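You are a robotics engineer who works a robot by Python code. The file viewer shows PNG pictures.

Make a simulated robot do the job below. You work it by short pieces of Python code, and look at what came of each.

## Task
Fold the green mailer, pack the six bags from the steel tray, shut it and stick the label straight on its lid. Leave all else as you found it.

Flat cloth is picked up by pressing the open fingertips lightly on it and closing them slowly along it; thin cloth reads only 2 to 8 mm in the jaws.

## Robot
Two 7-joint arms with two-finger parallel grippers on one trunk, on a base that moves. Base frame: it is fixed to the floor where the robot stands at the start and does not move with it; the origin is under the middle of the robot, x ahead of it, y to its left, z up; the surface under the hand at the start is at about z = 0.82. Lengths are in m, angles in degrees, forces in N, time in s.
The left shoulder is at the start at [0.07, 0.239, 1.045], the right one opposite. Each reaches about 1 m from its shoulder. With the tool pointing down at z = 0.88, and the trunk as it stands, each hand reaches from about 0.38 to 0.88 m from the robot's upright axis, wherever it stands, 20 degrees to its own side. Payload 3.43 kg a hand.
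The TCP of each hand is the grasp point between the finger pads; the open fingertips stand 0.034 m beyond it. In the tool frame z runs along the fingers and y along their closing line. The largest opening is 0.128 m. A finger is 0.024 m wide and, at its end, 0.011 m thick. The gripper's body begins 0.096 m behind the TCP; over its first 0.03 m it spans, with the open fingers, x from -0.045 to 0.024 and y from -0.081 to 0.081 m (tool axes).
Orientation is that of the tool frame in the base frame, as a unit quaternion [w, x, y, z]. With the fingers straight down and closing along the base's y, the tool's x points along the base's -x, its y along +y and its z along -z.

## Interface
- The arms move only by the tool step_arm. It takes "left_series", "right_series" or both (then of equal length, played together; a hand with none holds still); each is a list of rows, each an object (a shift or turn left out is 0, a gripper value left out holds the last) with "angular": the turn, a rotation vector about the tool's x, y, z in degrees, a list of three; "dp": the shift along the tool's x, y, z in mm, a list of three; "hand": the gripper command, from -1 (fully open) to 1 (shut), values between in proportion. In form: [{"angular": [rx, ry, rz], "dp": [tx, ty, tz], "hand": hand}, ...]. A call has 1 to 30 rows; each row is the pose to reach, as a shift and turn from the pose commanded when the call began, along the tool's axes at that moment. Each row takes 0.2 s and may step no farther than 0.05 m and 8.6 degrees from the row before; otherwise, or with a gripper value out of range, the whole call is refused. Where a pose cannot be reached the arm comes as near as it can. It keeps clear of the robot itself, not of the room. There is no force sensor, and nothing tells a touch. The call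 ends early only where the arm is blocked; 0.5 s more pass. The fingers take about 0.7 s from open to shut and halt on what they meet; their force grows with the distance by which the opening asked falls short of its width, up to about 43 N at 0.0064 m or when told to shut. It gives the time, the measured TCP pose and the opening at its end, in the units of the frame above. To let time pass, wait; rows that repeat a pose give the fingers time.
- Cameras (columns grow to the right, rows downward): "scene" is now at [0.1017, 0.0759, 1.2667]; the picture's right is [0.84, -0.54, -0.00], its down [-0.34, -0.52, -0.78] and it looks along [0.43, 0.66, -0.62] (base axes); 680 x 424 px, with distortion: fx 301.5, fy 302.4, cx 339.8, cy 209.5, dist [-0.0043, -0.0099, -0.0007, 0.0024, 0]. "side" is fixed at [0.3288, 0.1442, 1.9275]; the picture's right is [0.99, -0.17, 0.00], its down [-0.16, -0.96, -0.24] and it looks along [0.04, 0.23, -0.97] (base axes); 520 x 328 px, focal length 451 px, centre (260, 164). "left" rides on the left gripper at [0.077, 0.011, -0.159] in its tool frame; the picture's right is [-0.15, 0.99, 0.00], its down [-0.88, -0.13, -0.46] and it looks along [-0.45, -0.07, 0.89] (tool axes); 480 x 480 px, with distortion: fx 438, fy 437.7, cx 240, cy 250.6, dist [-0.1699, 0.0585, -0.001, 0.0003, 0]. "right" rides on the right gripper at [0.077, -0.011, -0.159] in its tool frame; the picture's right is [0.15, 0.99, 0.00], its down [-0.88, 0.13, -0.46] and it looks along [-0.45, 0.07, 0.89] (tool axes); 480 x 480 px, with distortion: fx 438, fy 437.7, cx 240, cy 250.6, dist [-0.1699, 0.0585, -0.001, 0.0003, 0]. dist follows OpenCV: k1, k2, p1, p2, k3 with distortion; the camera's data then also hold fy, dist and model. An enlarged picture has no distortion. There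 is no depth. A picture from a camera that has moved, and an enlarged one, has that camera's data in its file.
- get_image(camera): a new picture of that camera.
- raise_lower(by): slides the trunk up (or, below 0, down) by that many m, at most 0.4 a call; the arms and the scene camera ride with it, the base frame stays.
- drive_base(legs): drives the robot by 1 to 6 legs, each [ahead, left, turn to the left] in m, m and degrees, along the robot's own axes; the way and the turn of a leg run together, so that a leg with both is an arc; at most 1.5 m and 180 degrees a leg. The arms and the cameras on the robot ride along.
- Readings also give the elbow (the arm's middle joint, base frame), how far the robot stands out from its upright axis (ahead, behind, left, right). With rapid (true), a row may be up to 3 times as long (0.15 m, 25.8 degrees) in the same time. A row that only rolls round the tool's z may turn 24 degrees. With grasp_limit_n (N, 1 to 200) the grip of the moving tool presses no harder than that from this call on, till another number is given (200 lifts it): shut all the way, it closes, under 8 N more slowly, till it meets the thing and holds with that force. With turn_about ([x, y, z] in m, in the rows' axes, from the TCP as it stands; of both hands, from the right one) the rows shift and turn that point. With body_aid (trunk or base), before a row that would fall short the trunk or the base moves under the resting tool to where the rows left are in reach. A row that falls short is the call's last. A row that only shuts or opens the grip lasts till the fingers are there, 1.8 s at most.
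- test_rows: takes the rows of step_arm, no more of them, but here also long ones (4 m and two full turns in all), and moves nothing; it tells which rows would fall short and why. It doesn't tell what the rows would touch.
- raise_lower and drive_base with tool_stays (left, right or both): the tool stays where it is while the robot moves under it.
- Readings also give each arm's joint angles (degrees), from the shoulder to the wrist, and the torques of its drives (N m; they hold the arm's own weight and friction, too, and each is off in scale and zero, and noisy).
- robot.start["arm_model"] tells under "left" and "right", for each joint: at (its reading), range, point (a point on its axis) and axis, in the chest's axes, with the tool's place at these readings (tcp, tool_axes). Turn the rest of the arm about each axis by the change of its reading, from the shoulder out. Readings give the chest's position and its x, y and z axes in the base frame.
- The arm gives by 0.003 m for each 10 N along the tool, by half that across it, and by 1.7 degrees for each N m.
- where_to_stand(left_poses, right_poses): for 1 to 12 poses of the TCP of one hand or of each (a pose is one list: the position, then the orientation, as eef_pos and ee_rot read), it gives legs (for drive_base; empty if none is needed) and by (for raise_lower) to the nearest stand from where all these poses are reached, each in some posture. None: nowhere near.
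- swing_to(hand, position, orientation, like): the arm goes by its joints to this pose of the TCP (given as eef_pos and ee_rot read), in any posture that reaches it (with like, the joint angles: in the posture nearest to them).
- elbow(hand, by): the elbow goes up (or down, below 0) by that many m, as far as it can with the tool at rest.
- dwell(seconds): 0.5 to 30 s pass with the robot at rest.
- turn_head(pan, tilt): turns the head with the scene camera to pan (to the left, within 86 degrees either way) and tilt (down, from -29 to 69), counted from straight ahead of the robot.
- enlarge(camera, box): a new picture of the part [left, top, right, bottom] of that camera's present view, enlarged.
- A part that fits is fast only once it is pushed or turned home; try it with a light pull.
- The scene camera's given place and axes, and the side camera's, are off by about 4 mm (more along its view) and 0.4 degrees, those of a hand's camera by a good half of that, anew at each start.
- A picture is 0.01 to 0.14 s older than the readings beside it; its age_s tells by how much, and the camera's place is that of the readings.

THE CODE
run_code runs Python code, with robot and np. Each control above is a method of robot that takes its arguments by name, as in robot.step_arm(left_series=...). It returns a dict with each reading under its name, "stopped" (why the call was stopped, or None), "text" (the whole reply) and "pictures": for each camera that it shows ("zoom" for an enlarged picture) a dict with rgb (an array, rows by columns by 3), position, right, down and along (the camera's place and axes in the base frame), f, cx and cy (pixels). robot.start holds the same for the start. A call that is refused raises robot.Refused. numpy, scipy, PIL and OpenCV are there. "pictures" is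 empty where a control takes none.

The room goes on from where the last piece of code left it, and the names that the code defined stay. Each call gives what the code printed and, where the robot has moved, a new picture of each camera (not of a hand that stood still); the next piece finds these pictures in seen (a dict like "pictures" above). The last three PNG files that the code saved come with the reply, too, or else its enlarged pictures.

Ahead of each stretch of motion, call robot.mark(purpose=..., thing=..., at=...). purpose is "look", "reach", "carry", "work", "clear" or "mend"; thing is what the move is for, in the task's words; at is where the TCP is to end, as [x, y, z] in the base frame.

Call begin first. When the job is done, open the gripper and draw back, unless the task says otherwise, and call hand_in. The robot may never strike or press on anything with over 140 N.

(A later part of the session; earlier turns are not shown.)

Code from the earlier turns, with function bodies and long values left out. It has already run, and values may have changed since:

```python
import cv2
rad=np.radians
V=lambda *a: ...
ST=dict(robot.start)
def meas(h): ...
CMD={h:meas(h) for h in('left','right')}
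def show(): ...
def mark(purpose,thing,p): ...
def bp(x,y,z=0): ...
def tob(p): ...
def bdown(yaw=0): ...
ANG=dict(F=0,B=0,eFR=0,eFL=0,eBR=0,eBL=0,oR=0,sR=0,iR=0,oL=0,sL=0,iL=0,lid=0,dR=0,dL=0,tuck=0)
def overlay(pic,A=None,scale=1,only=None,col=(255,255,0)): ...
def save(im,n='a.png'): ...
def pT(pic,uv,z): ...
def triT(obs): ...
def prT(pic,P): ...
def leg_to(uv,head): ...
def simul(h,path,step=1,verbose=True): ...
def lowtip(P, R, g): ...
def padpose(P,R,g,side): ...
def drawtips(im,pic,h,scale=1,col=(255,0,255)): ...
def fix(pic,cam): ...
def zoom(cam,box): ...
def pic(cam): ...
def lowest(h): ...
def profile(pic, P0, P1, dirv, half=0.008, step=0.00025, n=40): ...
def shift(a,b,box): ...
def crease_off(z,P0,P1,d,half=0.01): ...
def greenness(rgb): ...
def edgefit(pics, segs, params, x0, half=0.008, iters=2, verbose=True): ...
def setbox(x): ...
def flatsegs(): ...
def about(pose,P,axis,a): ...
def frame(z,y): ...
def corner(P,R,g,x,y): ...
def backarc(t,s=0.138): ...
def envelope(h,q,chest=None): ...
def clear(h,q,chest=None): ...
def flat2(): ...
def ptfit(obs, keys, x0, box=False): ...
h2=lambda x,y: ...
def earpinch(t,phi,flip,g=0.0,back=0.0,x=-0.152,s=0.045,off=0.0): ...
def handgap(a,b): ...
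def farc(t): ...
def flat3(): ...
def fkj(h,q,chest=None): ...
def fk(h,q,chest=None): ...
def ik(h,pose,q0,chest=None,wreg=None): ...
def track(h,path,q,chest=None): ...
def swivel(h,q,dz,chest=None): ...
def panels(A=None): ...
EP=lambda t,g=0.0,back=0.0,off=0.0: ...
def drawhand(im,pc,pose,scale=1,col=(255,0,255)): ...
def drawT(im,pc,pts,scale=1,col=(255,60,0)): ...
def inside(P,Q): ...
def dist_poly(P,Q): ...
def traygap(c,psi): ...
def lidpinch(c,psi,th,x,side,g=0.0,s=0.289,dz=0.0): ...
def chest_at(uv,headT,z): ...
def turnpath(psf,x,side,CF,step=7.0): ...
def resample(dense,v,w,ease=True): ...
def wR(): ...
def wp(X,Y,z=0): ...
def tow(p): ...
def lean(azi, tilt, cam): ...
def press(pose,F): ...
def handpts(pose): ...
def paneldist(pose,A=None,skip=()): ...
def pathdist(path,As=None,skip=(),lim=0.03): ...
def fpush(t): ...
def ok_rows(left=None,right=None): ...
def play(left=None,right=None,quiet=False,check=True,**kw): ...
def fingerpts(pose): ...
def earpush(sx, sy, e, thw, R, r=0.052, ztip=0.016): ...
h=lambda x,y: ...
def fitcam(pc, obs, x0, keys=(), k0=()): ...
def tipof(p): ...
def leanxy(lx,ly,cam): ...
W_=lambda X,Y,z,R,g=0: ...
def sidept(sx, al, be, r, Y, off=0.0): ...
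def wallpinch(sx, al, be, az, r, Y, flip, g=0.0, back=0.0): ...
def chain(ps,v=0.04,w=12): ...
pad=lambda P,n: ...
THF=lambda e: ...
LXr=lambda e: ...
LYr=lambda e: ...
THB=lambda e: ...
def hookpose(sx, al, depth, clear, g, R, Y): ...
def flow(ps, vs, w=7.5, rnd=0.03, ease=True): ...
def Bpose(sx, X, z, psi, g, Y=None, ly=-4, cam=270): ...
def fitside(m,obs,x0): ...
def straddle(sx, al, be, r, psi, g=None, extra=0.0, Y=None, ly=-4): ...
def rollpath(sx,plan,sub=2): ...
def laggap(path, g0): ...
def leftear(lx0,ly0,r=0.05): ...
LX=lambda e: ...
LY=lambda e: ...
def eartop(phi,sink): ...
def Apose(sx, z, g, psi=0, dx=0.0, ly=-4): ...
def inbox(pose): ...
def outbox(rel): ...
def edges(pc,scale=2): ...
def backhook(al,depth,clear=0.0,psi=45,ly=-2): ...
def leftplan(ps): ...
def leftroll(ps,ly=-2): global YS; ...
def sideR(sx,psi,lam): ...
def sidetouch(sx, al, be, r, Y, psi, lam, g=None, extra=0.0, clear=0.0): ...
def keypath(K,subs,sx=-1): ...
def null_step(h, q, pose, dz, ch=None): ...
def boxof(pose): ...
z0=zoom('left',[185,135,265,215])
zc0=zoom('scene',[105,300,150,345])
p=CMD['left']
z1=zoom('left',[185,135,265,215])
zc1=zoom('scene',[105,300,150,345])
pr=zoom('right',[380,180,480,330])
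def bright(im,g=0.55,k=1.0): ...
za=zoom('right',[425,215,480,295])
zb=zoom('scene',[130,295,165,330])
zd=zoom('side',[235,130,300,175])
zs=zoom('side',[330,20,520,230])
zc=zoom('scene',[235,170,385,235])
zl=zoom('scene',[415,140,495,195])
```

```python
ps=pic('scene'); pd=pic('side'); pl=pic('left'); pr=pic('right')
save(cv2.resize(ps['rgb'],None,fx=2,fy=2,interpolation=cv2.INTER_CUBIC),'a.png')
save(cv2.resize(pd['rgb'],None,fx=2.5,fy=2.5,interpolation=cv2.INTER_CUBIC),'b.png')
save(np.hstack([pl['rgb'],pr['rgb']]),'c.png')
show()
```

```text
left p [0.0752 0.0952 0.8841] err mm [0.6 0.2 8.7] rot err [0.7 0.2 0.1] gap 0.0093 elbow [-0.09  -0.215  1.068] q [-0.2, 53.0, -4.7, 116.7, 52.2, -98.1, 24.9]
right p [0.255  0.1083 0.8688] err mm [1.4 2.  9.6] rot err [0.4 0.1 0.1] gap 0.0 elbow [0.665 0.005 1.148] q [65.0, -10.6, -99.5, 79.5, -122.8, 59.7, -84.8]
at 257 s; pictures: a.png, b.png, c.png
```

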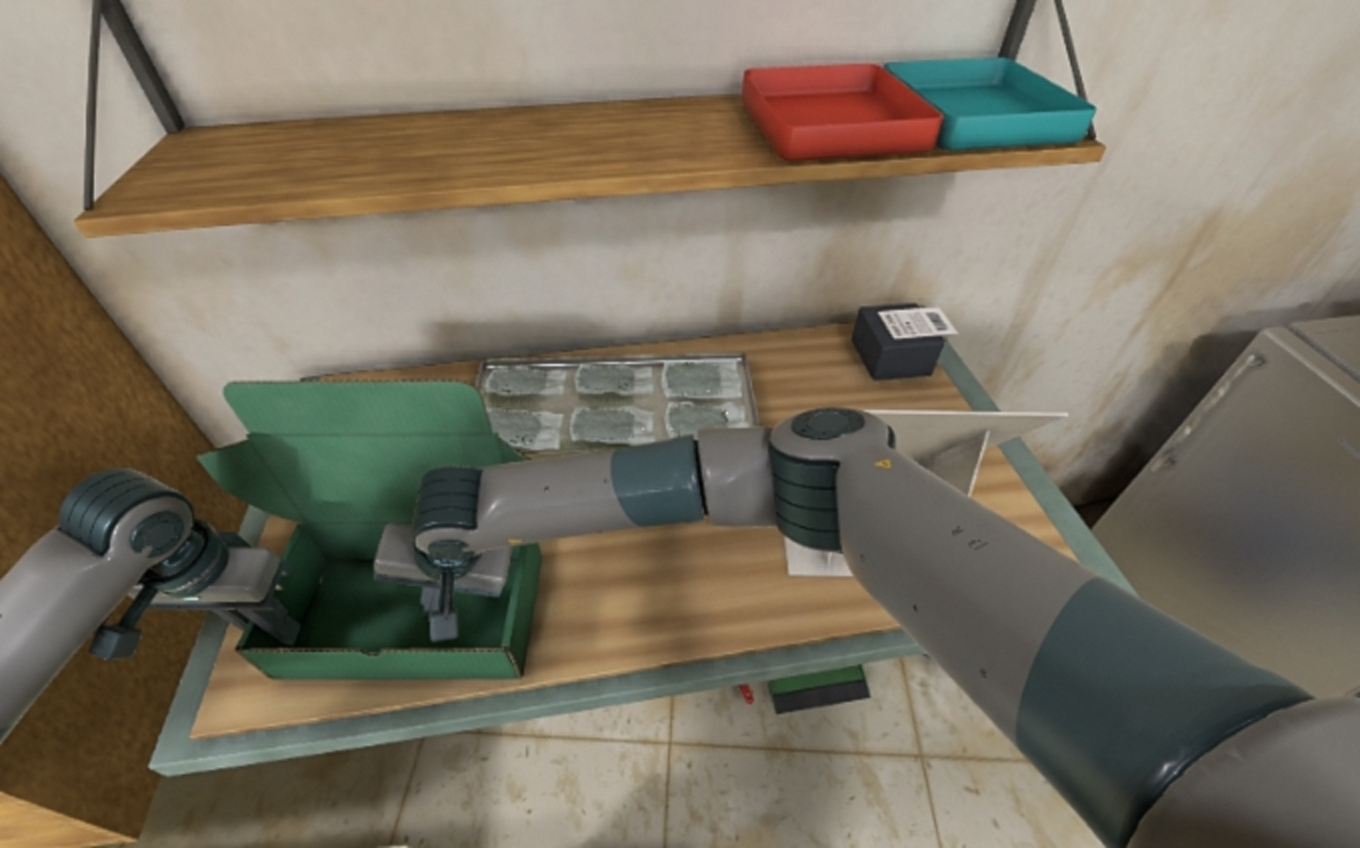

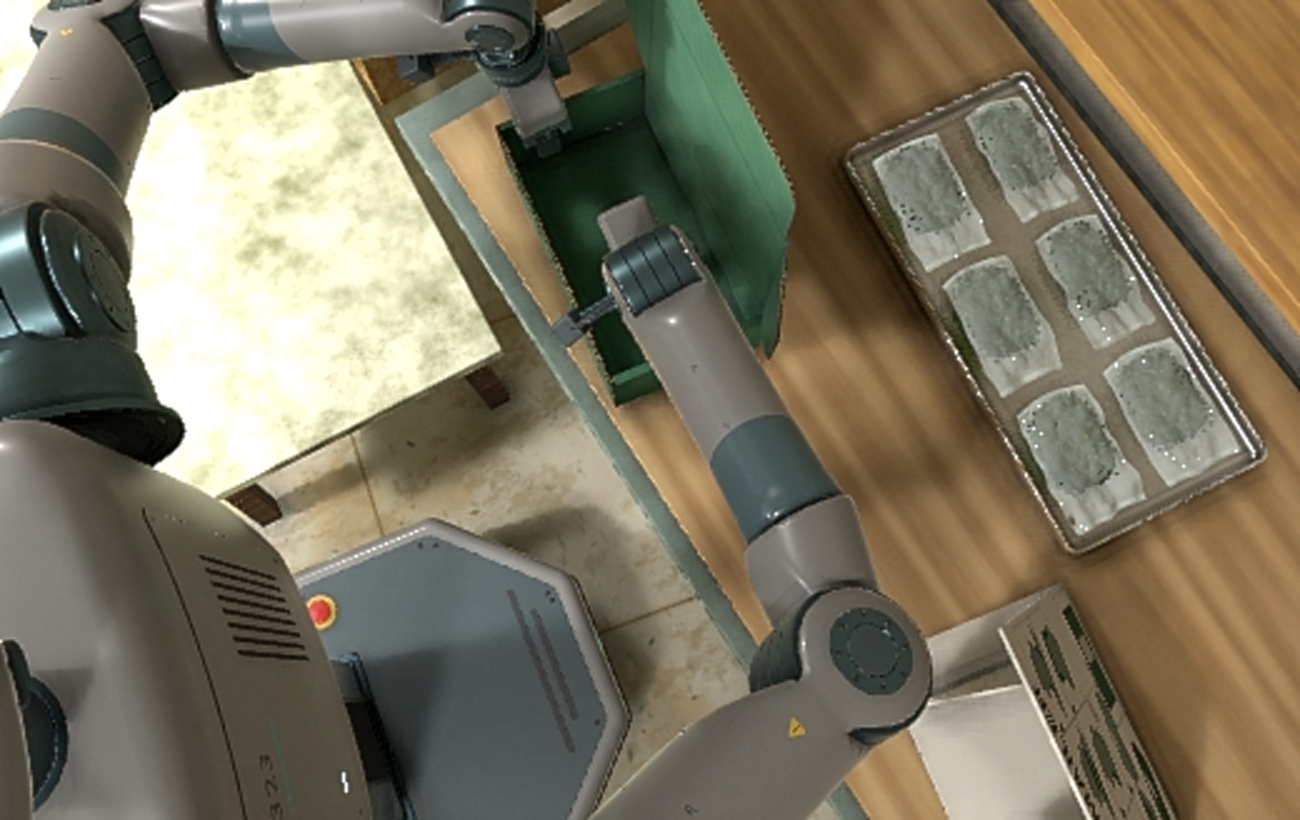

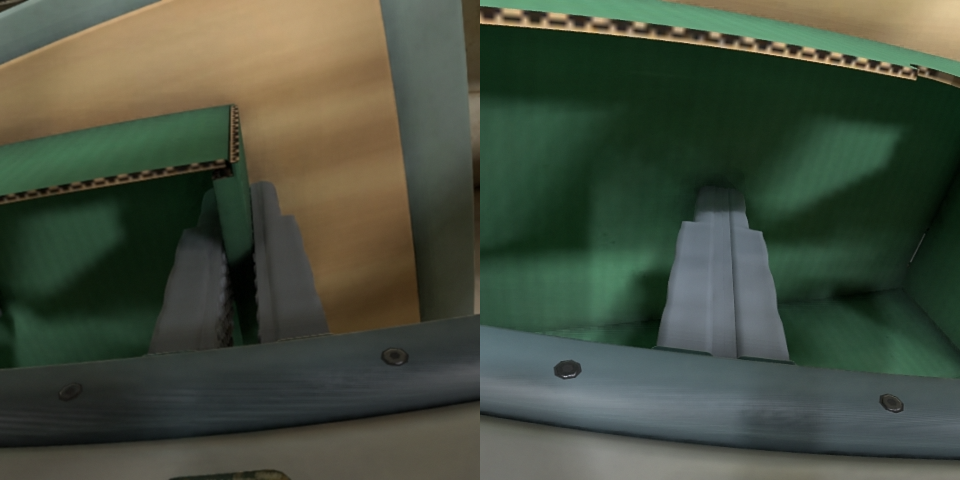

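```python
def flappt(sx,th,a,b,off=0.0):
    # point of the dust flap (W frame) at fold th, depth a, height b; off along its outer normal
    P=panels()['lid']; up=tow(P[3])-tow(P[0]); up/=np.linalg.norm(up); o=(tow(P[0])+tow(P[1]))/2
    ex=V(sx,0,0); back=np.cross(up,V(1,0,0))
    d=ex*np.cos(rad(th))-back*np.sin(rad(th)); n=ex*np.sin(rad(th))+back*np.cos(rad(th))
    return o+ex*0.134+up*b+d*a+n*off
def flappose(sx,th,a,lam,cam,g=None,far=0.0,b=0.075,off=0.0):
    R=leanxy(sx*lam,2,cam); Rw=wR().T@R
    sy=1 if Rw[1,1]>0 else -1; ey=Rw[:,1]*sy      # toward the far finger
    ex=Rw[:,0]*(1 if Rw[2,0]>0 else -1)          # toward the tip's upper edge
    C=flappt(sx,th,a,b,0.0015+off)
    pad=C+ey*0.0105*np.interp(th,[80,100],[1,0])-ex*0.012
    if g is None: g=(flappt(sx,0,0,b,0.0015+far)-pad)@ey
    return padpose(wp(*pad),R,g,-sy)
qL=np.array(ST['left_joint angles']); qR=np.array(ST['right_joint angles'])
print(tipof(meas('left')), np.round(wR().T@meas('left')[1],2))
for cam in (180,360):
    K=[flappose(-1,-4,0.062,30,cam,0.03,off=0.008),flappose(-1,20,0.054,33,cam,0.04),flappose(-1,50,0.05,38,cam,0.056),flappose(-1,90,0.054,46,cam,far=0.008),flappose(-1,115,0.057,51,cam,far=0.002),flappose(-1,145,0.059,55,cam),flappose(-1,170,0.06,56,cam)]
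    m=meas('left'); up=(m[0]+V(0,0,0.08),m[1],0.03)
    mid=W_(-0.235,0.03,0.14,leanxy(-22,0,270+(cam-270)*0.7),0.03)
    a0=(K[0][0]+wR()@V(-0.03,0,0),K[0][1],0.03)
    hold=W_(-0.133,-0.035,0.0795,leanxy(-40,0,cam),0.04)
    path=chain([m,up,mid,a0]+K+[K[3],hold],0.02,6)
    Q,e,mg,cl=track('left',path,qL); print(cam,e,mg.round(),cl,[round(k[2],4) for k in K]); print(Q[::4].round())
    print('hand gap',min(handgap(p,meas('right')) for p in K))
    for k,th in zip(K,[-4,20,50,90,115,145,170]): print(th,tipof(k).round(3),pathdist([k],{'dR':th}))
```

```text
[-0.1414 -0.0343  0.0152] [[ 0.   -1.   -0.01]
 [-1.   -0.    0.08]
 [-0.08  0.01 -1.  ]]
180 0.000252581293924232 [ 66.  70. 128.  22.  62.   5.  72.] {'unit': 0.061, 'shelf': 0.055, 'wall': 0.239, 'bench': 0.399, 'stand': 0.538} [0.03, 0.04, 0.056, np.float64(0.0583), np.float64(0.0555), np.float64(0.0358), np.float64(0.0125)]
[[   1.   54.   -4.  118.   54. -100.   26.]
 [   4.   58.    0.  119.   63. -104.   21.]
 [   5.   62.    3.  108.   74.  -98.  -10.]
 [  15.   64.   -1.   93.   83. -100.  -43.]
 [  33.   59.  -11.   74.   83. -107.  -74.]
 [  47.   52.  -18.   56.   79. -110.  -97.]
 [  37.   53.  -12.   67.   87. -110.  -90.]
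 [  27.   52.   -4.   73.   99. -108.  -86.]
 [  28.   47.   -4.   72.  102. -107.  -84.]
 [  24.   54.   -3.   76.   97. -107.  -86.]
 [   5.   56.    5.   90.   98.  -99.  -85.]]
hand gap 0.08738774789764883
-4 [-0.205  0.124  0.149] {'dR': (0.008, 0)}
20 [-0.195  0.098  0.149] {'dR': (0.001, 0)}
50 [-0.176  0.085  0.149] {'dR': (0.001, 0)}
90 [-0.143  0.065  0.148] {'lid': (0.01, 0), 'dR': (0.001, 0)}
115 [-0.118  0.06   0.148] {'lid': (0.003, 0), 'dR': (0.002, 0)}
145 [-0.093  0.067  0.147] {'lid': (0.001, 0), 'dR': (0.002, 0)}
170 [-0.082  0.079  0.146] {'lid': (0.001, 0), 'dR': (0.001, 0)}
360 0.00025607434706977175 [ 67.  65. 131.  22.  69.   0.  75.] {'unit': 0.089, 'shelf': 0.037, 'wall': 0.237, 'bench': 0.399, 'stand': 0.538} [0.03, 0.04, 0.056, np.float64(0.0583), np.float64(0.0555), np.float64(0.0358), np.float64(0.0125)]
[[   1.   54.   -4.  118.   54. -100.   26.]
 [   6.   56.   -0.  119.   62. -108.   32.]
 [  12.   54.    4.  107.   68. -113.   43.]
 [  18.   54.    6.   94.   72. -115.   55.]
 [  28.   54.    2.   79.   75. -115.   69.]
 [  48.   48.   -9.   53.   69. -115.   79.]
 [  38.   49.   -5.   66.   78. -115.   88.]
 [  28.   47.    3.   72.   90. -115.   94.]
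 [  26.   43.    6.   73.   95. -114.   97.]
 [  28.   47.    3.   72.   90. -115.   94.]
 [  11.   49.   11.   87.   90. -110.   96.]]
hand gap 0.08738774789764883
-4 [-0.205  0.124  0.149] {'dR': (0.008, 0)}
20 [-0.195  0.098  0.149] {'dR': (0.001, 0)}
50 [-0.176  0.085  0.149] {'dR': (0.001, 0)}
90 [-0.143  0.065  0.148] {'lid': (0.01, 0), 'dR': (0.001, 0)}
115 [-0.118  0.06   0.148] {'lid': (0.003, 0), 'dR': (0.002, 0)}
145 [-0.093  0.067  0.147] {'lid': (0.001, 0), 'dR': (0.002, 0)}
170 [-0.082  0.079  0.146] {'lid': (0.001, 0), 'dR': (0.001, 0)}
at 257 s; pictures: none, as the robot has not moved
```

```python
z1=zoom('scene',[80,175,290,345]); z2=zoom('side',[180,0,360,170])
print(z1['rgb'].shape,z2['rgb'].shape)
save(overlay(z1,scale=2),'a.png'); save(overlay(z2,scale=2),'b.png')
```

```text
(423, 680, 3) (328, 520, 3)
at 257 s; pictures: a.png, b.png
```

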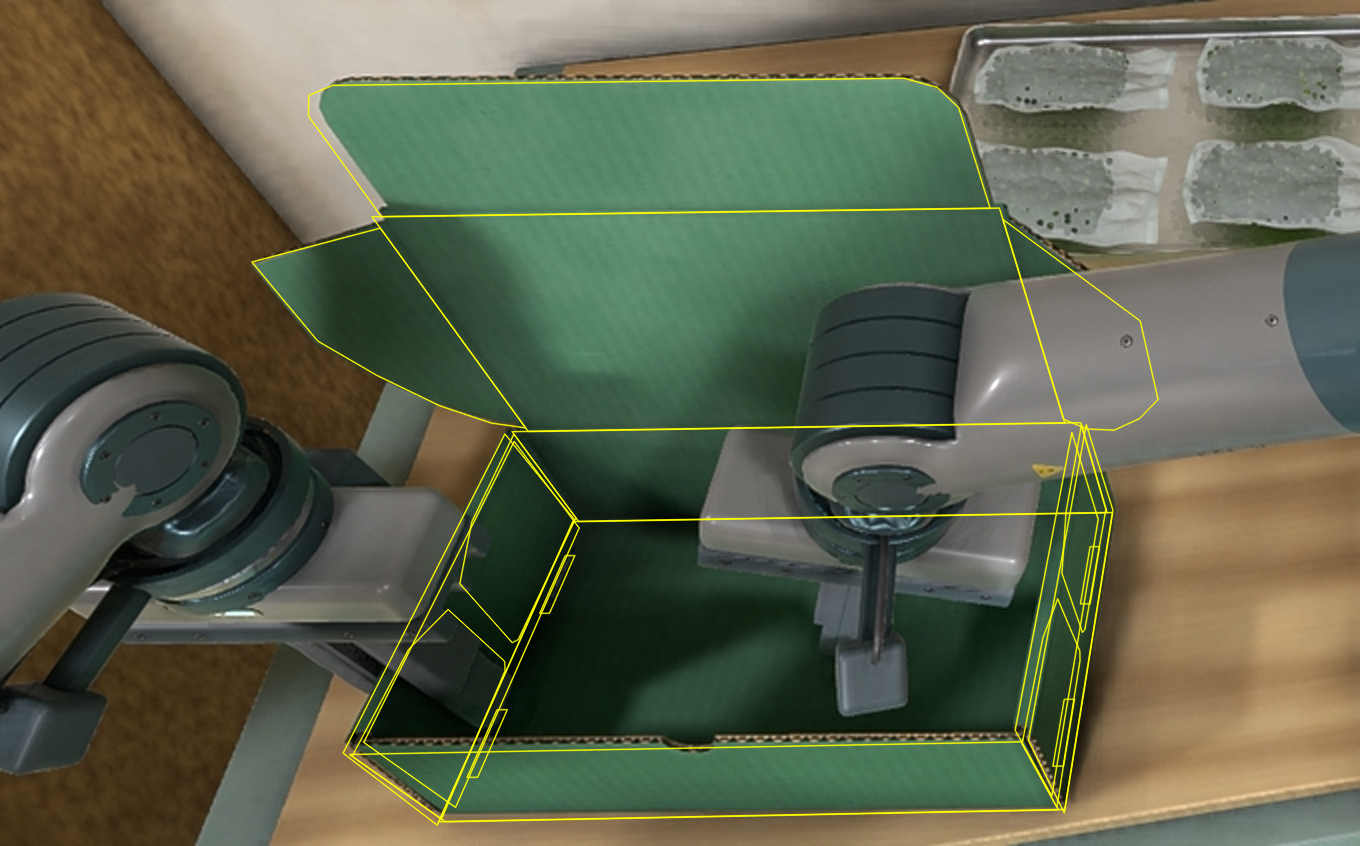

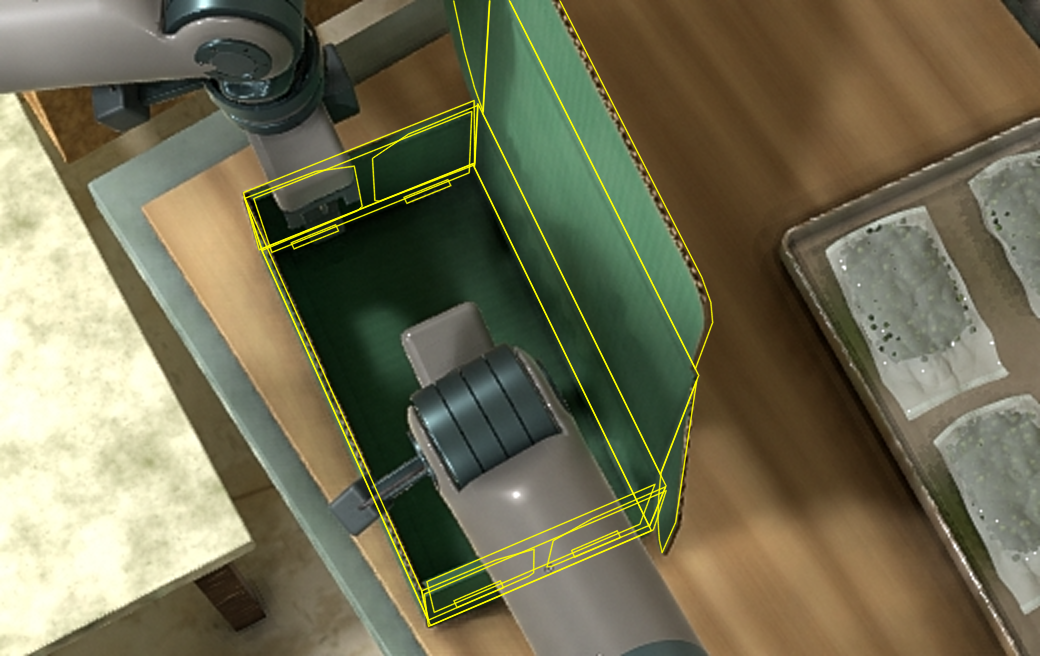

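```python
m=meas('left'); c=CMD['left']; print(c[2])
p1=(c[0]+V(0,0,0.009),c[1],c[2]); p2=(c[0]+V(0,0,0.010),c[1],0.03); p3=(c[0]+V(0,0,0.014),c[1],0.03)
mark('clear','green mailer: left side wall',p3[0])
play(left=[p1,p2,p3],grasp_limit_n=200)
zl=zoom('left',[140,80,340,350]); z2=zoom('side',[190,10,290,90]); z1=zoom('scene',[100,245,190,345])
save(bright(zl['rgb']),'a.png'); save(bright(cv2.resize(z2['rgb'],None,fx=2,fy=2)),'b.png'); save(bright(overlay(z1,scale=2,only=['iR','oR'])),'c.png')
```

```text
0
left p [0.076  0.094  0.8903] err mm [ 1.4 -1.   0.9] rot err [ 0.4 -0.3  0.1] gap 0.0303 elbow [-0.095 -0.215  1.069] q [-0.6, 53.4, -3.8, 117.6, 53.2, -98.4, 25.5]
right p [0.2549 0.1084 0.8688] err mm [1.3 2.2 9.6] rot err [-0.   0.   0.1] gap 0.0 elbow [0.668 0.003 1.15 ] q [65.1, -10.6, -99.5, 79.8, -122.7, 59.9, -84.7]
at 258 s; pictures: scene, left, side, a.png, b.png, c.png
```

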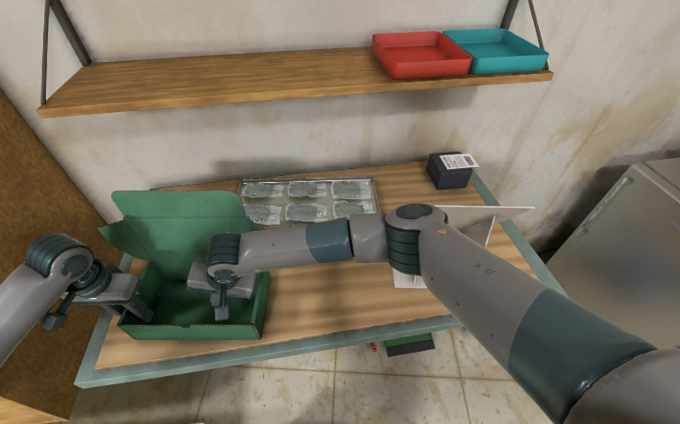

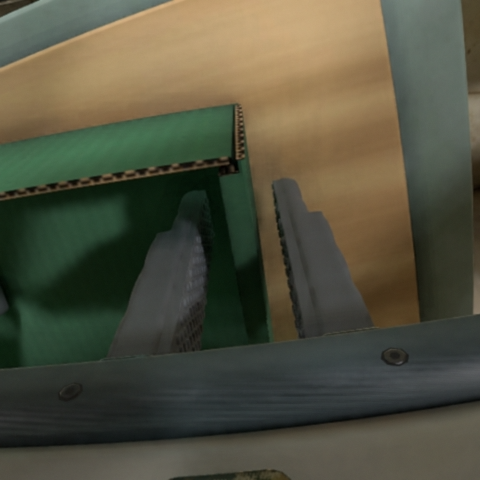

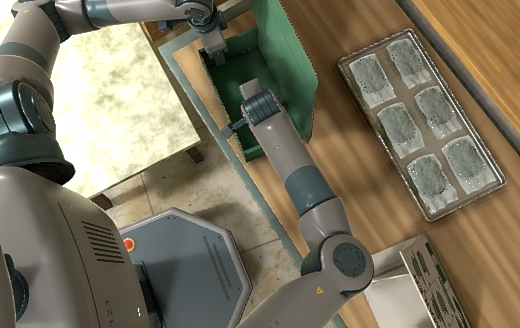

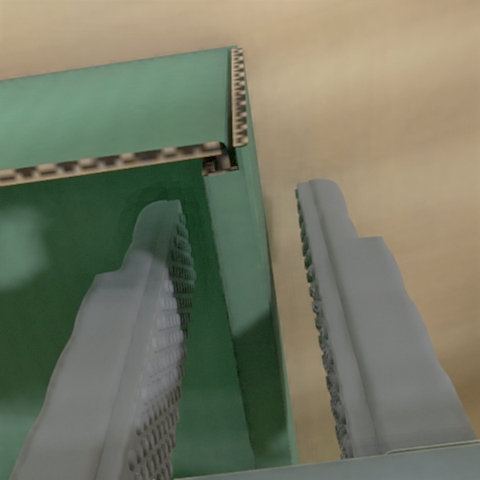

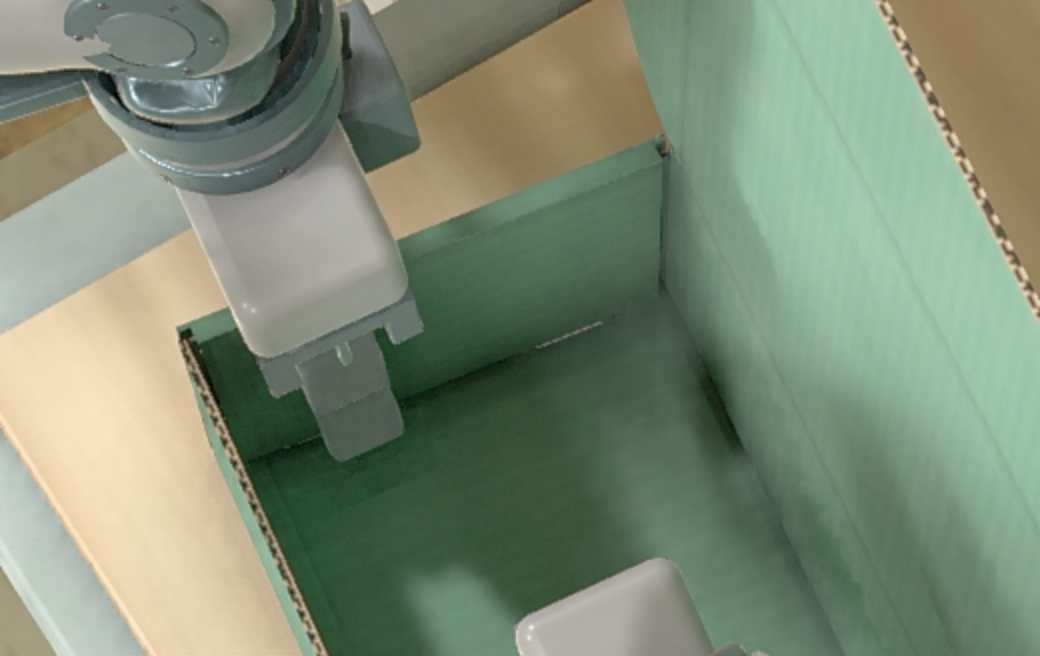

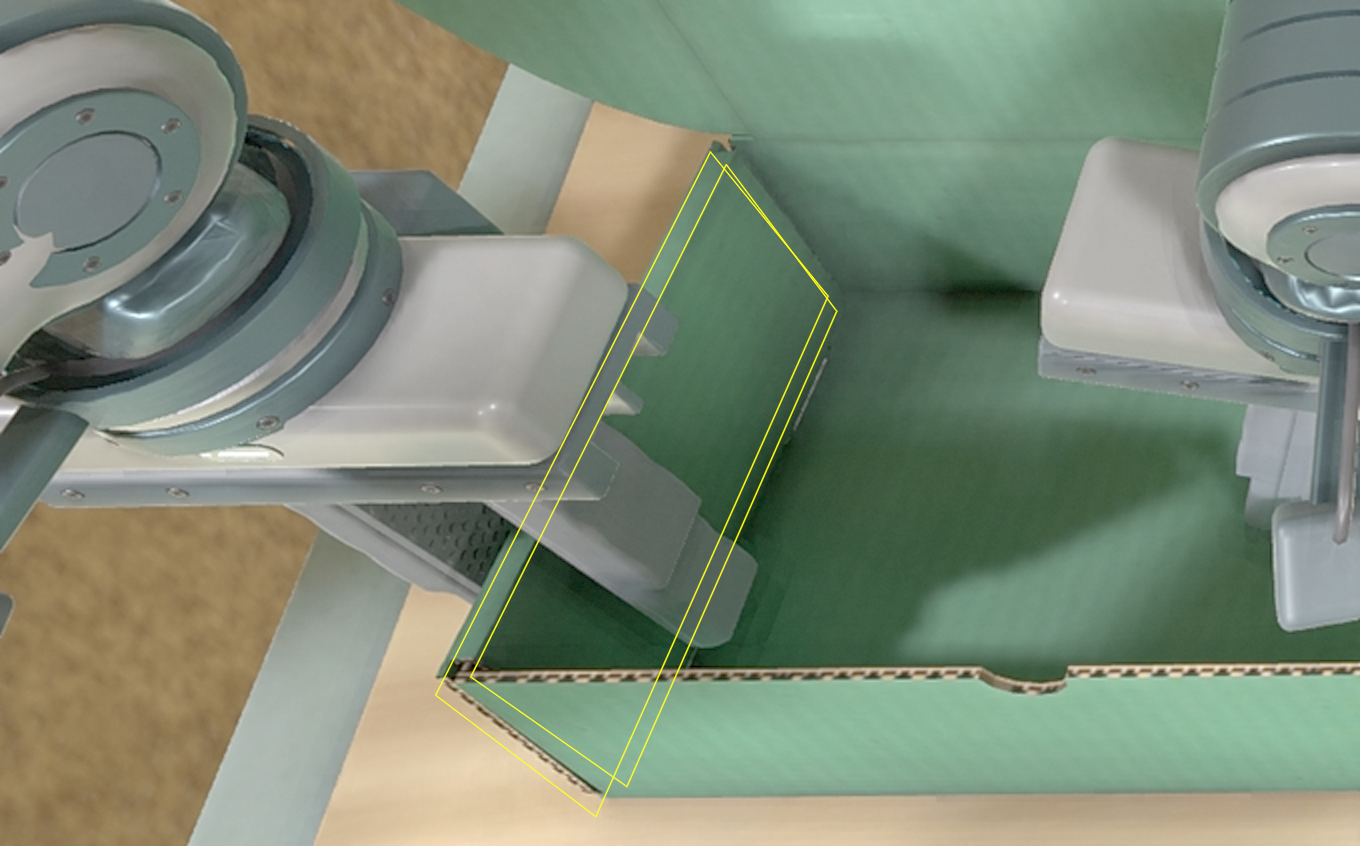

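```python
qL=np.array(ST['left_joint angles']); cam=180
c=CMD['left']
up=(c[0]+V(0,0,0.085),c[1],0.03)
K0=flappose(-1,-4,0.061,34,cam,0.03,off=0.012)
a0=(K0[0]+wR()@V(-0.034,0.0,0),leanxy(-31,0,188),0.03)
mid=W_(-0.232,0.035,0.135,leanxy(-20,-3,218),0.03)
K=[K0,flappose(-1,0,0.059,35,cam,0.03),flappose(-1,22,0.053,37,cam,0.036),flappose(-1,55,0.05,41,cam,0.05)]
path=flow([c,up,mid,a0]+K,[0.03,0.04,0.04,0.03,0.015,0.011,0.011,0.012],w=8,rnd=[0.02,0.04,0.02,0.008,0.004,0.01])
print(len(path)); Q,e,mg,cl=track('left',path,qL); print(e,mg.round(),cl)
for p in path: print(tipof(p).round(3),round(p[2],3),pathdist([p],lim=0.02),round(handgap(p,meas('right')),3))
ok_rows(path)
```

```text
21
0.0003207689909168894 [ 67.  74. 130.  23.  72.   5.  76.] {'unit': 0.058, 'shelf': 0.06, 'wall': 0.24, 'bench': 0.399, 'stand': 0.539}
[-0.142 -0.035  0.035] 0.03 {'eFR': (0.015, 0), 'oR': (0.012, 0), 'iR': (0.012, 0)} 0.058
[-0.142 -0.035  0.069] 0.03 {'eFR': (0.015, 0), 'oR': (0.012, 0), 'iR': (0.012, 0)} 0.07
[-0.146 -0.031  0.104] 0.03 {} 0.088
[-0.159 -0.021  0.112] 0.03 {} 0.109
[-0.171 -0.011  0.118] 0.03 {} 0.13
[-0.184 -0.001  0.123] 0.03 {} 0.151
[-0.196  0.009  0.128] 0.03 {} 0.166
[-0.209  0.019  0.133] 0.03 {} 0.178
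[-0.22   0.03   0.138] 0.03 {} 0.19
[-0.228  0.045  0.141] 0.03 {} 0.201
[-0.233  0.063  0.144] 0.03 {} 0.211
[-0.236  0.086  0.145] 0.03 {} 0.219
[-0.237  0.108  0.146] 0.03 {'dR': (0.016, 0)} 0.23
[-0.232  0.126  0.147] 0.03 {'dR': (0.018, 0)} 0.233
[-0.21   0.128  0.148] 0.03 {'dR': (0.013, 0)} 0.215
[-0.203  0.117  0.148] 0.03 {'dR': (0.002, 0)} 0.205
[-0.2    0.107  0.148] 0.032 {'dR': (0.002, 0)} 0.198
[-0.194  0.098  0.148] 0.035 {'dR': (0.007, 0)} 0.19
[-0.187  0.09   0.148] 0.04 {'dR': (0.017, 0)} 0.18
[-0.177  0.083  0.148] 0.047 {'dR': (0.018, 0)} 0.169
[-0.173  0.08   0.148] 0.05 {'dR': (0.016, 0)} 0.163
at 258 s; pictures: scene, side
```

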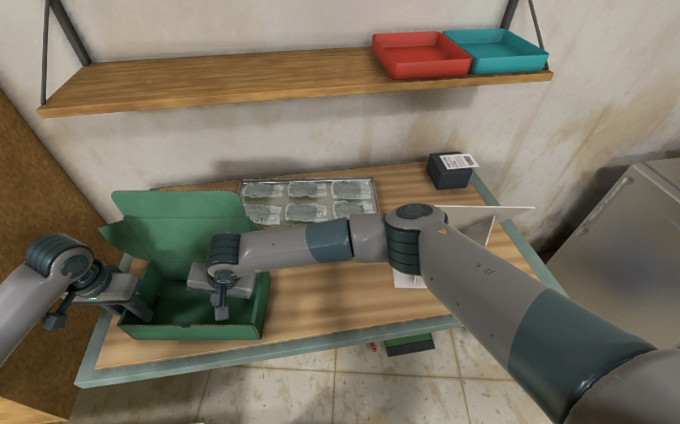

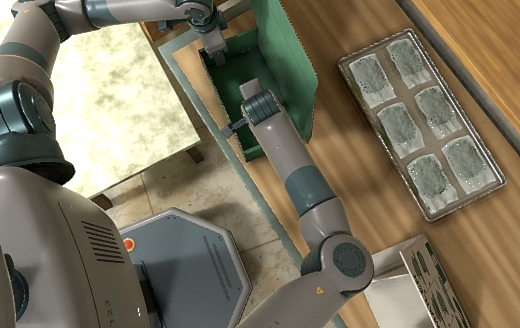

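```python
K0=flappose(-1,-4,0.061,34,cam,0.03,off=0.013)
a0=(K0[0]+wR()@V(-0.036,0.005,0),leanxy(-31,0,188),0.03)
path=flow([c,up,mid,a0,K0],[0.03,0.04,0.04,0.028,0.018],w=8.2,rnd=[0.02,0.04,0.018])
print(len(path),pathdist(path,lim=0.02))
mark('reach','green mailer: left dust flap',K0[0])
play(left=path)
pl=pic('left'); z1=zoom('scene',[60,175,200,300])
save(drawtips(overlay(pl,scale=2,only=['dR','lid','oR','tuck']),pl,'left',2),'a.png'); save(drawtips(overlay(z1,scale=2,only=['dR','lid']),z1,'left',2),'b.png')
```

```text
15 {'eFR': (0.015, 1), 'dR': (0.013, 14), 'oR': (0.012, 1), 'iR': (0.012, 1)}
left p [0.0196 0.2723 1.0125] err mm [-0.3 -0.   1.6] rot err [ 0.1 -0.1  0.3] gap 0.0303 elbow [-0.061 -0.044  1.178] q [47.4, 55.0, -25.6, 58.1, 90.1, -105.4, -94.3]
right p [0.2548 0.1085 0.8688] err mm [1.2 2.2 9.6] rot err [-0.   0.   0.1] gap 0.0 elbow [0.665 0.004 1.148] q [65.1, -10.5, -99.6, 80.0, -122.9, 59.9, -84.5]
at 262 s; pictures: scene, left, side, a.png, b.png
```

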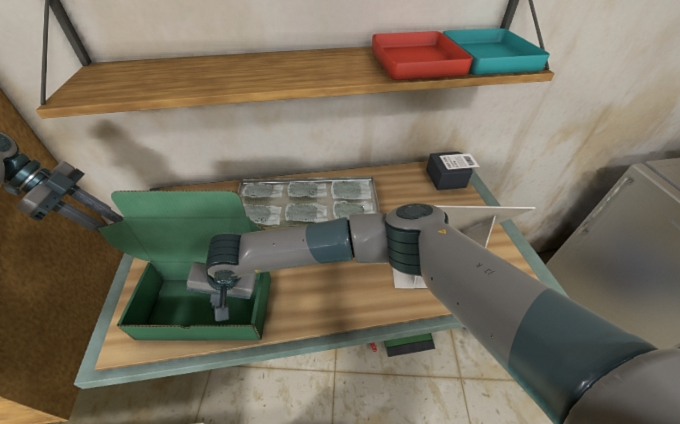

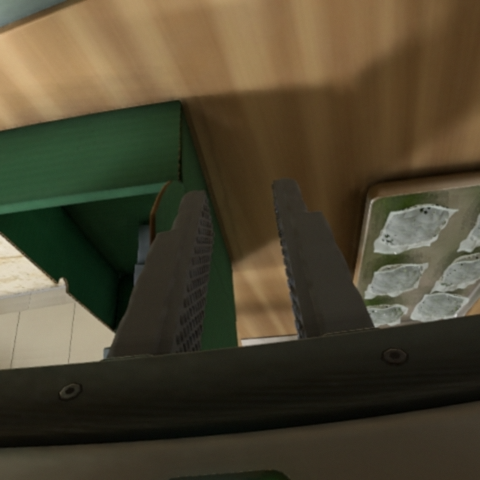

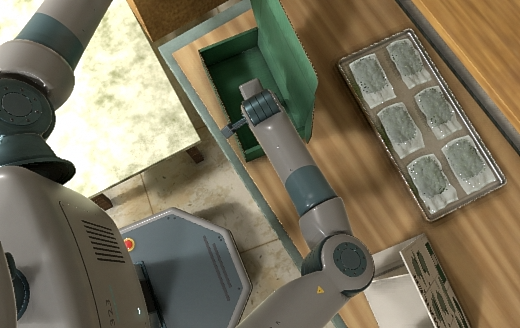

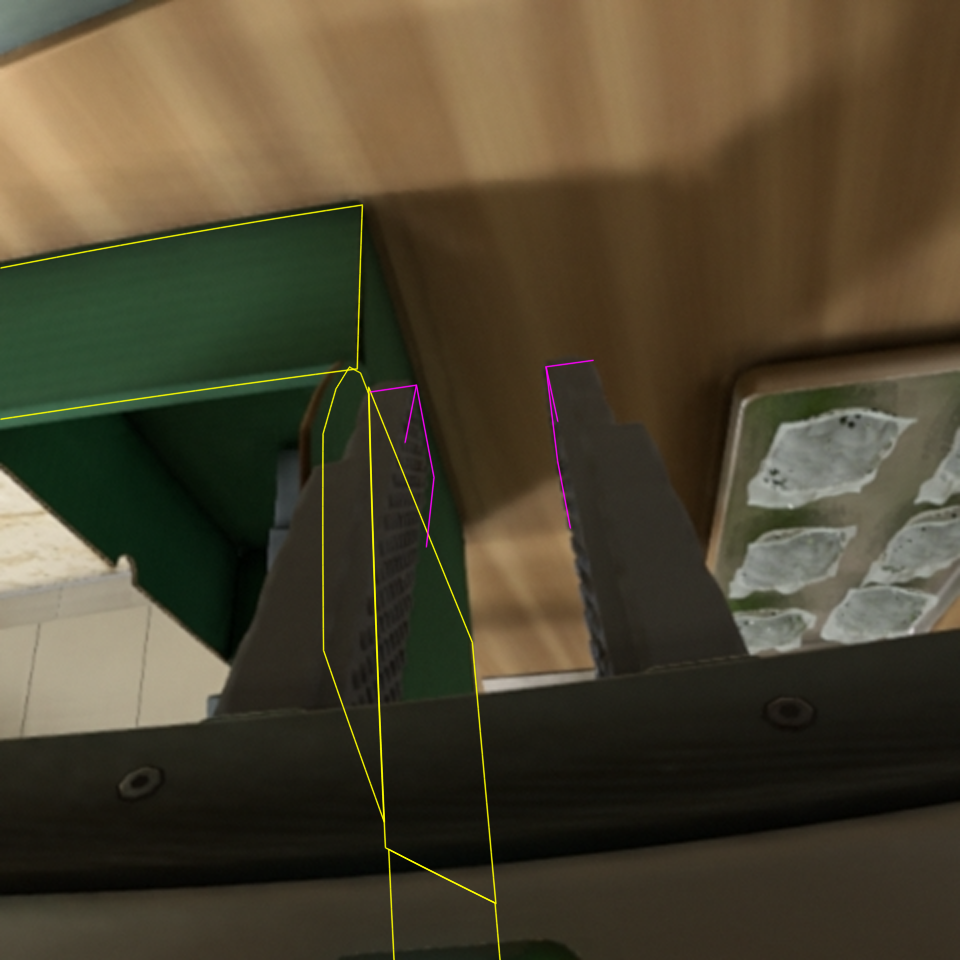

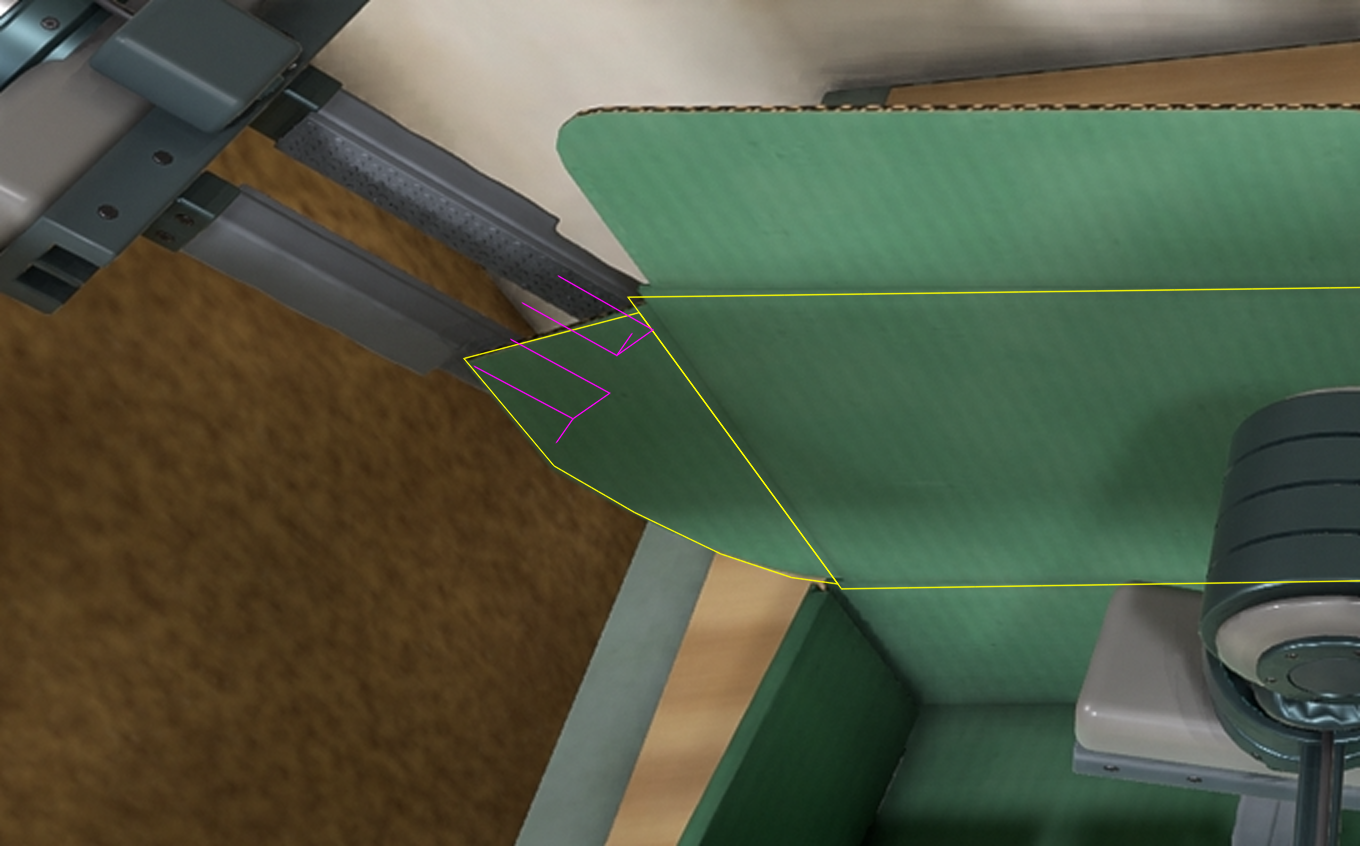

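```python
c=CMD['left']; qL=np.array(ST['left_joint angles'])
K=[c,flappose(-1,3,0.059,35,cam,0.03),flappose(-1,24,0.053,37,cam,0.036),flappose(-1,55,0.05,41,cam,0.05),flappose(-1,78,0.052,44,cam,0.06),flappose(-1,102,0.055,48,cam,far=0.004)]
path=flow(K,[0.013,0.011,0.011,0.015,0.016,0.016],w=8,rnd=[0.004,0.008,0.01,0.01])
print(len(path),[round(p[2],3) for p in path]); Q,e,mg,cl=track('left',path,qL); print(e,mg.round(),cl)
mark('work','green mailer: fold left dust flap',K[-1][0])
play(left=path)
pl=pic('left'); z1=zoom('scene',[80,175,220,310]); z2=zoom('side',[190,0,330,110])
A={'dR':102}
save(drawtips(overlay(pl,A,scale=2,only=['dR','lid','oR','tuck']),pl,'left',2),'a.png'); save(drawtips(overlay(z1,A,scale=2,only=['dR','lid']),z1,'left',2),'b.png'); save(overlay(z2,A,scale=2,only=['dR','lid','oR','F']),'c.png')
```

```text
9 [np.float64(0.03), np.float64(0.03), np.float64(0.033), np.float64(0.037), np.float64(0.044), np.float64(0.053), np.float64(0.059), np.float64(0.06), np.float64(0.059)]
7.338850543858343e-06 [ 94.  78. 121.  55.  56.   9.  77.] {'unit': 0.081, 'shelf': 0.06, 'wall': 0.244, 'bench': 0.518, 'stand': 0.599}
left p [0.0742 0.1929 1.0068] err mm [-0.3 -1.6  1.1] rot err [0.3 0.1 0.2] gap 0.0587 elbow [-0.096 -0.117  1.139] q [26.7, 59.1, -14.1, 76.1, 107.6, -99.2, -86.4]
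right p [0.2547 0.1083 0.8688] err mm [1.1 2.1 9.6] rot err [-0.   0.   0.1] gap 0.0 elbow [0.665 0.004 1.148] q [65.0, -10.5, -99.5, 80.0, -122.8, 59.9, -84.5]
at 264 s; pictures: scene, left, side, a.png, b.png, c.png
```

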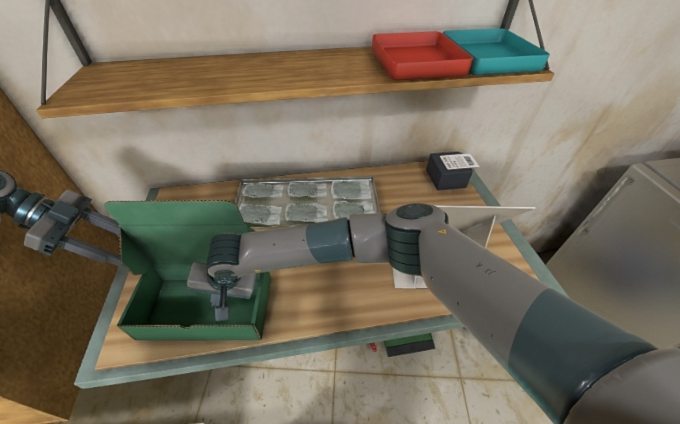

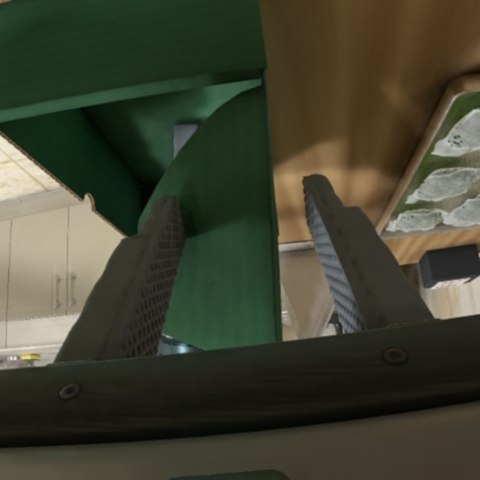

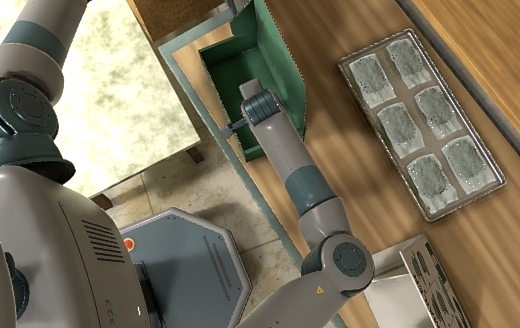

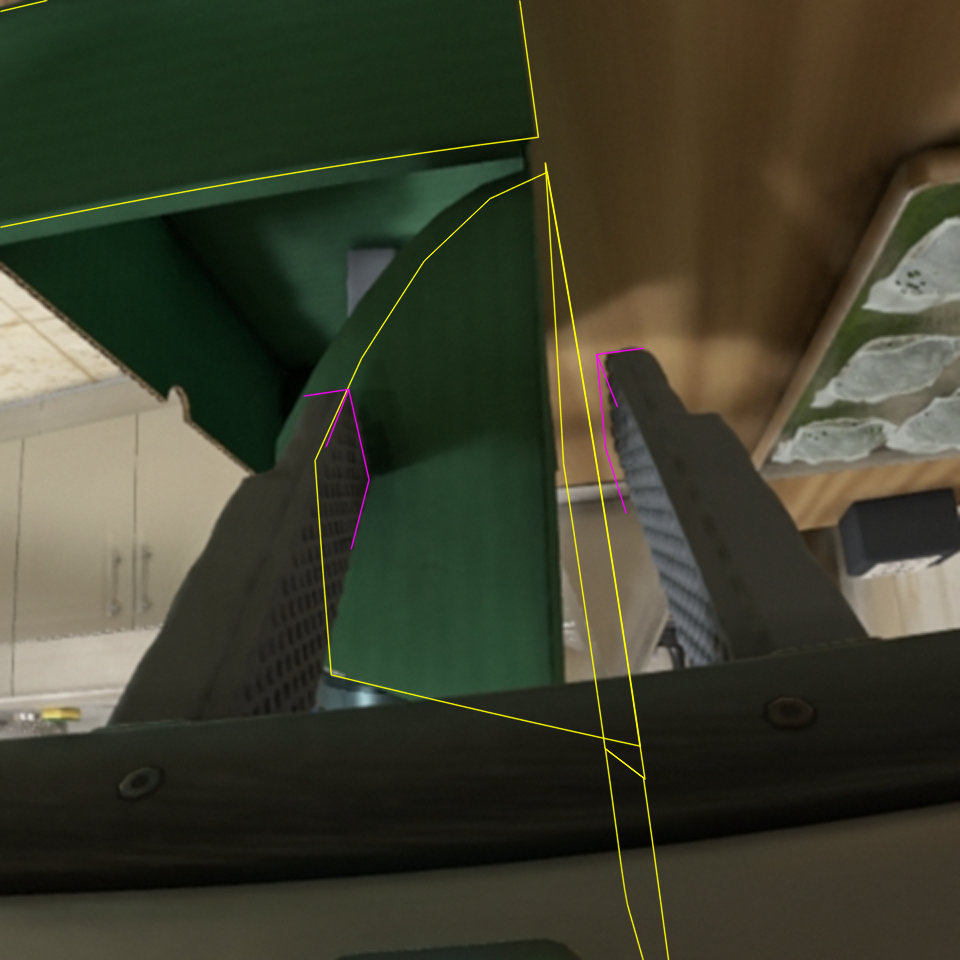

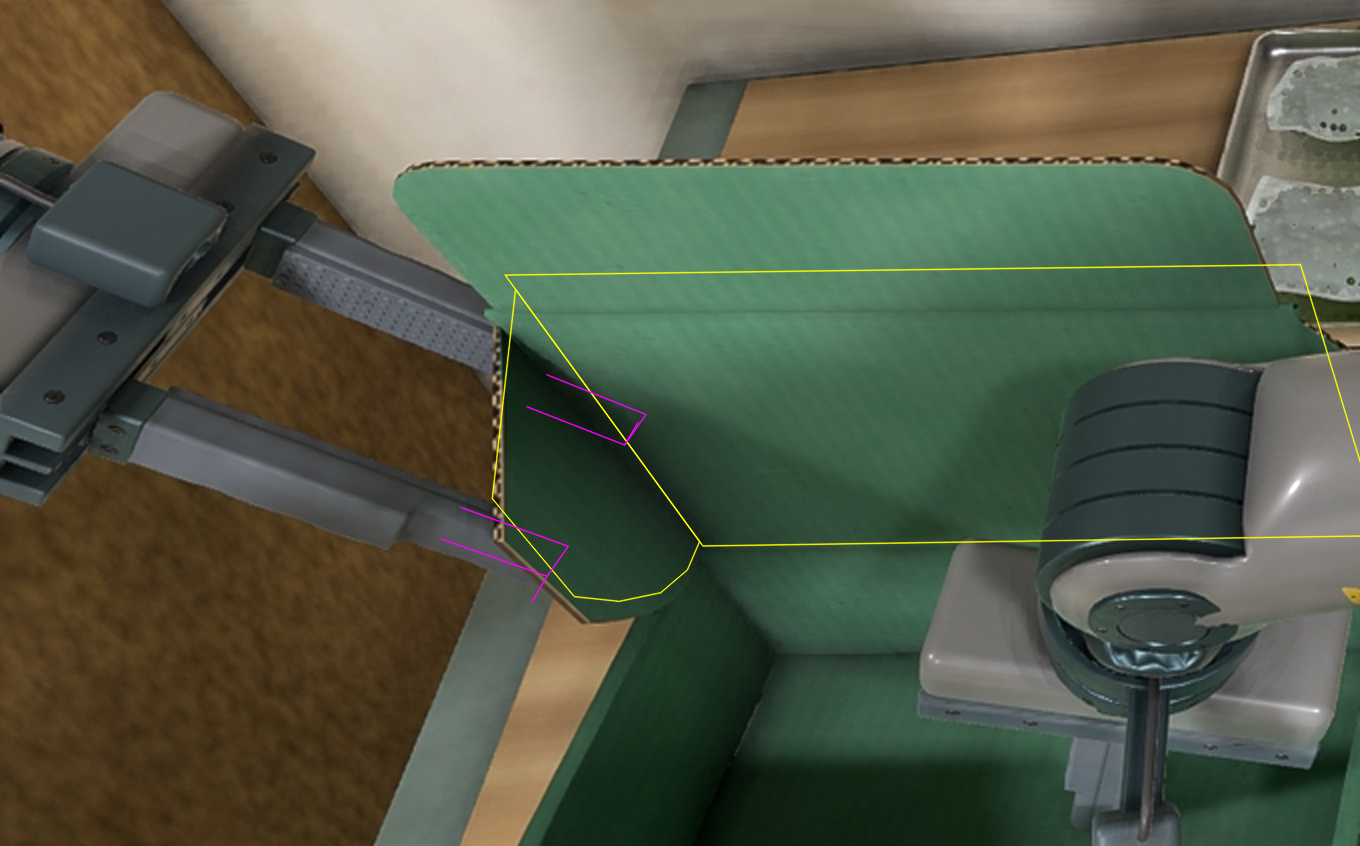

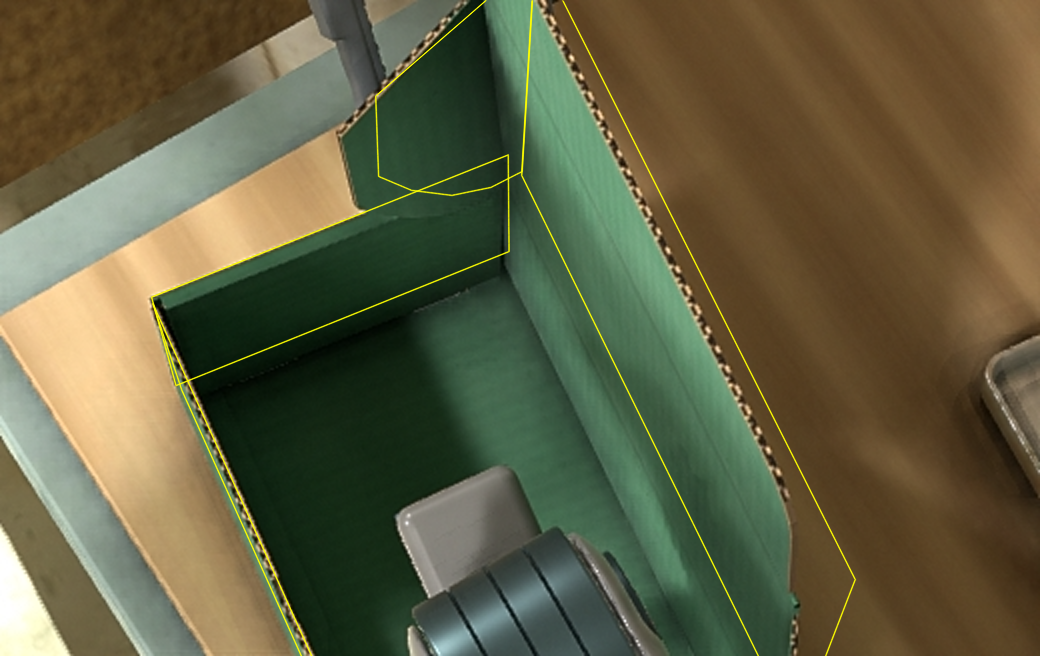

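```python
ANG['B']=89.0
c=CMD['left']; qL=np.array(ST['left_joint angles'])
K=[c,flappose(-1,118,0.056,51,cam,far=0.002),flappose(-1,135,0.058,53,cam),flappose(-1,150,0.059,55,cam),flappose(-1,162,0.06,56,cam),flappose(-1,169.5,0.06,56,cam)]
path=laggap(K[1:],c[2])
print([round(float(p[2]),4) for p in path]); Q,e,mg,cl=track('left',path,qL); print(e,mg.round(),cl)
mark('work','green mailer: fold left dust flap',K[-1][0])
play(left=path,grasp_limit_n=12)
pl=pic('left'); z1=zoom('scene',[80,175,220,310]); z2=zoom('side',[190,0,330,110])
A={'dR':169.5}
save(drawtips(bright(overlay(pl,A,scale=2,only=['dR','lid','oR','tuck'])),pl,'left',2),'a.png'); save(drawtips(overlay(z1,A,scale=2,only=['dR','lid']),z1,'left',2),'b.png'); save(overlay(z2,A,scale=2,only=['dR','lid','oR','F']),'c.png')
```

```text
[0.0595, 0.0533, 0.043, 0.0315, 0.0206, 0.013]
7.066712910462724e-06 [ 92.  76. 132.  69.  53.  16.  85.] {'unit': 0.123, 'shelf': 0.101, 'wall': 0.303, 'bench': 0.515, 'stand': 0.549}
left p [0.1235 0.2024 1.002 ] err mm [ 0.4 -0.4  2. ] rot err [ 0.5 -0.1  0.1] gap 0.0132 elbow [-0.078 -0.107  1.116] q [26.8, 54.6, -14.5, 75.5, 111.7, -97.1, -85.5]
right p [0.2547 0.1083 0.8688] err mm [1.1 2.1 9.6] rot err [-0.   0.   0.1] gap 0.0 elbow [0.665 0.004 1.148] q [65.0, -10.5, -99.5, 80.0, -122.8, 59.9, -84.5]
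at 269 s; pictures: scene, left, side, a.png, b.png, c.png
```

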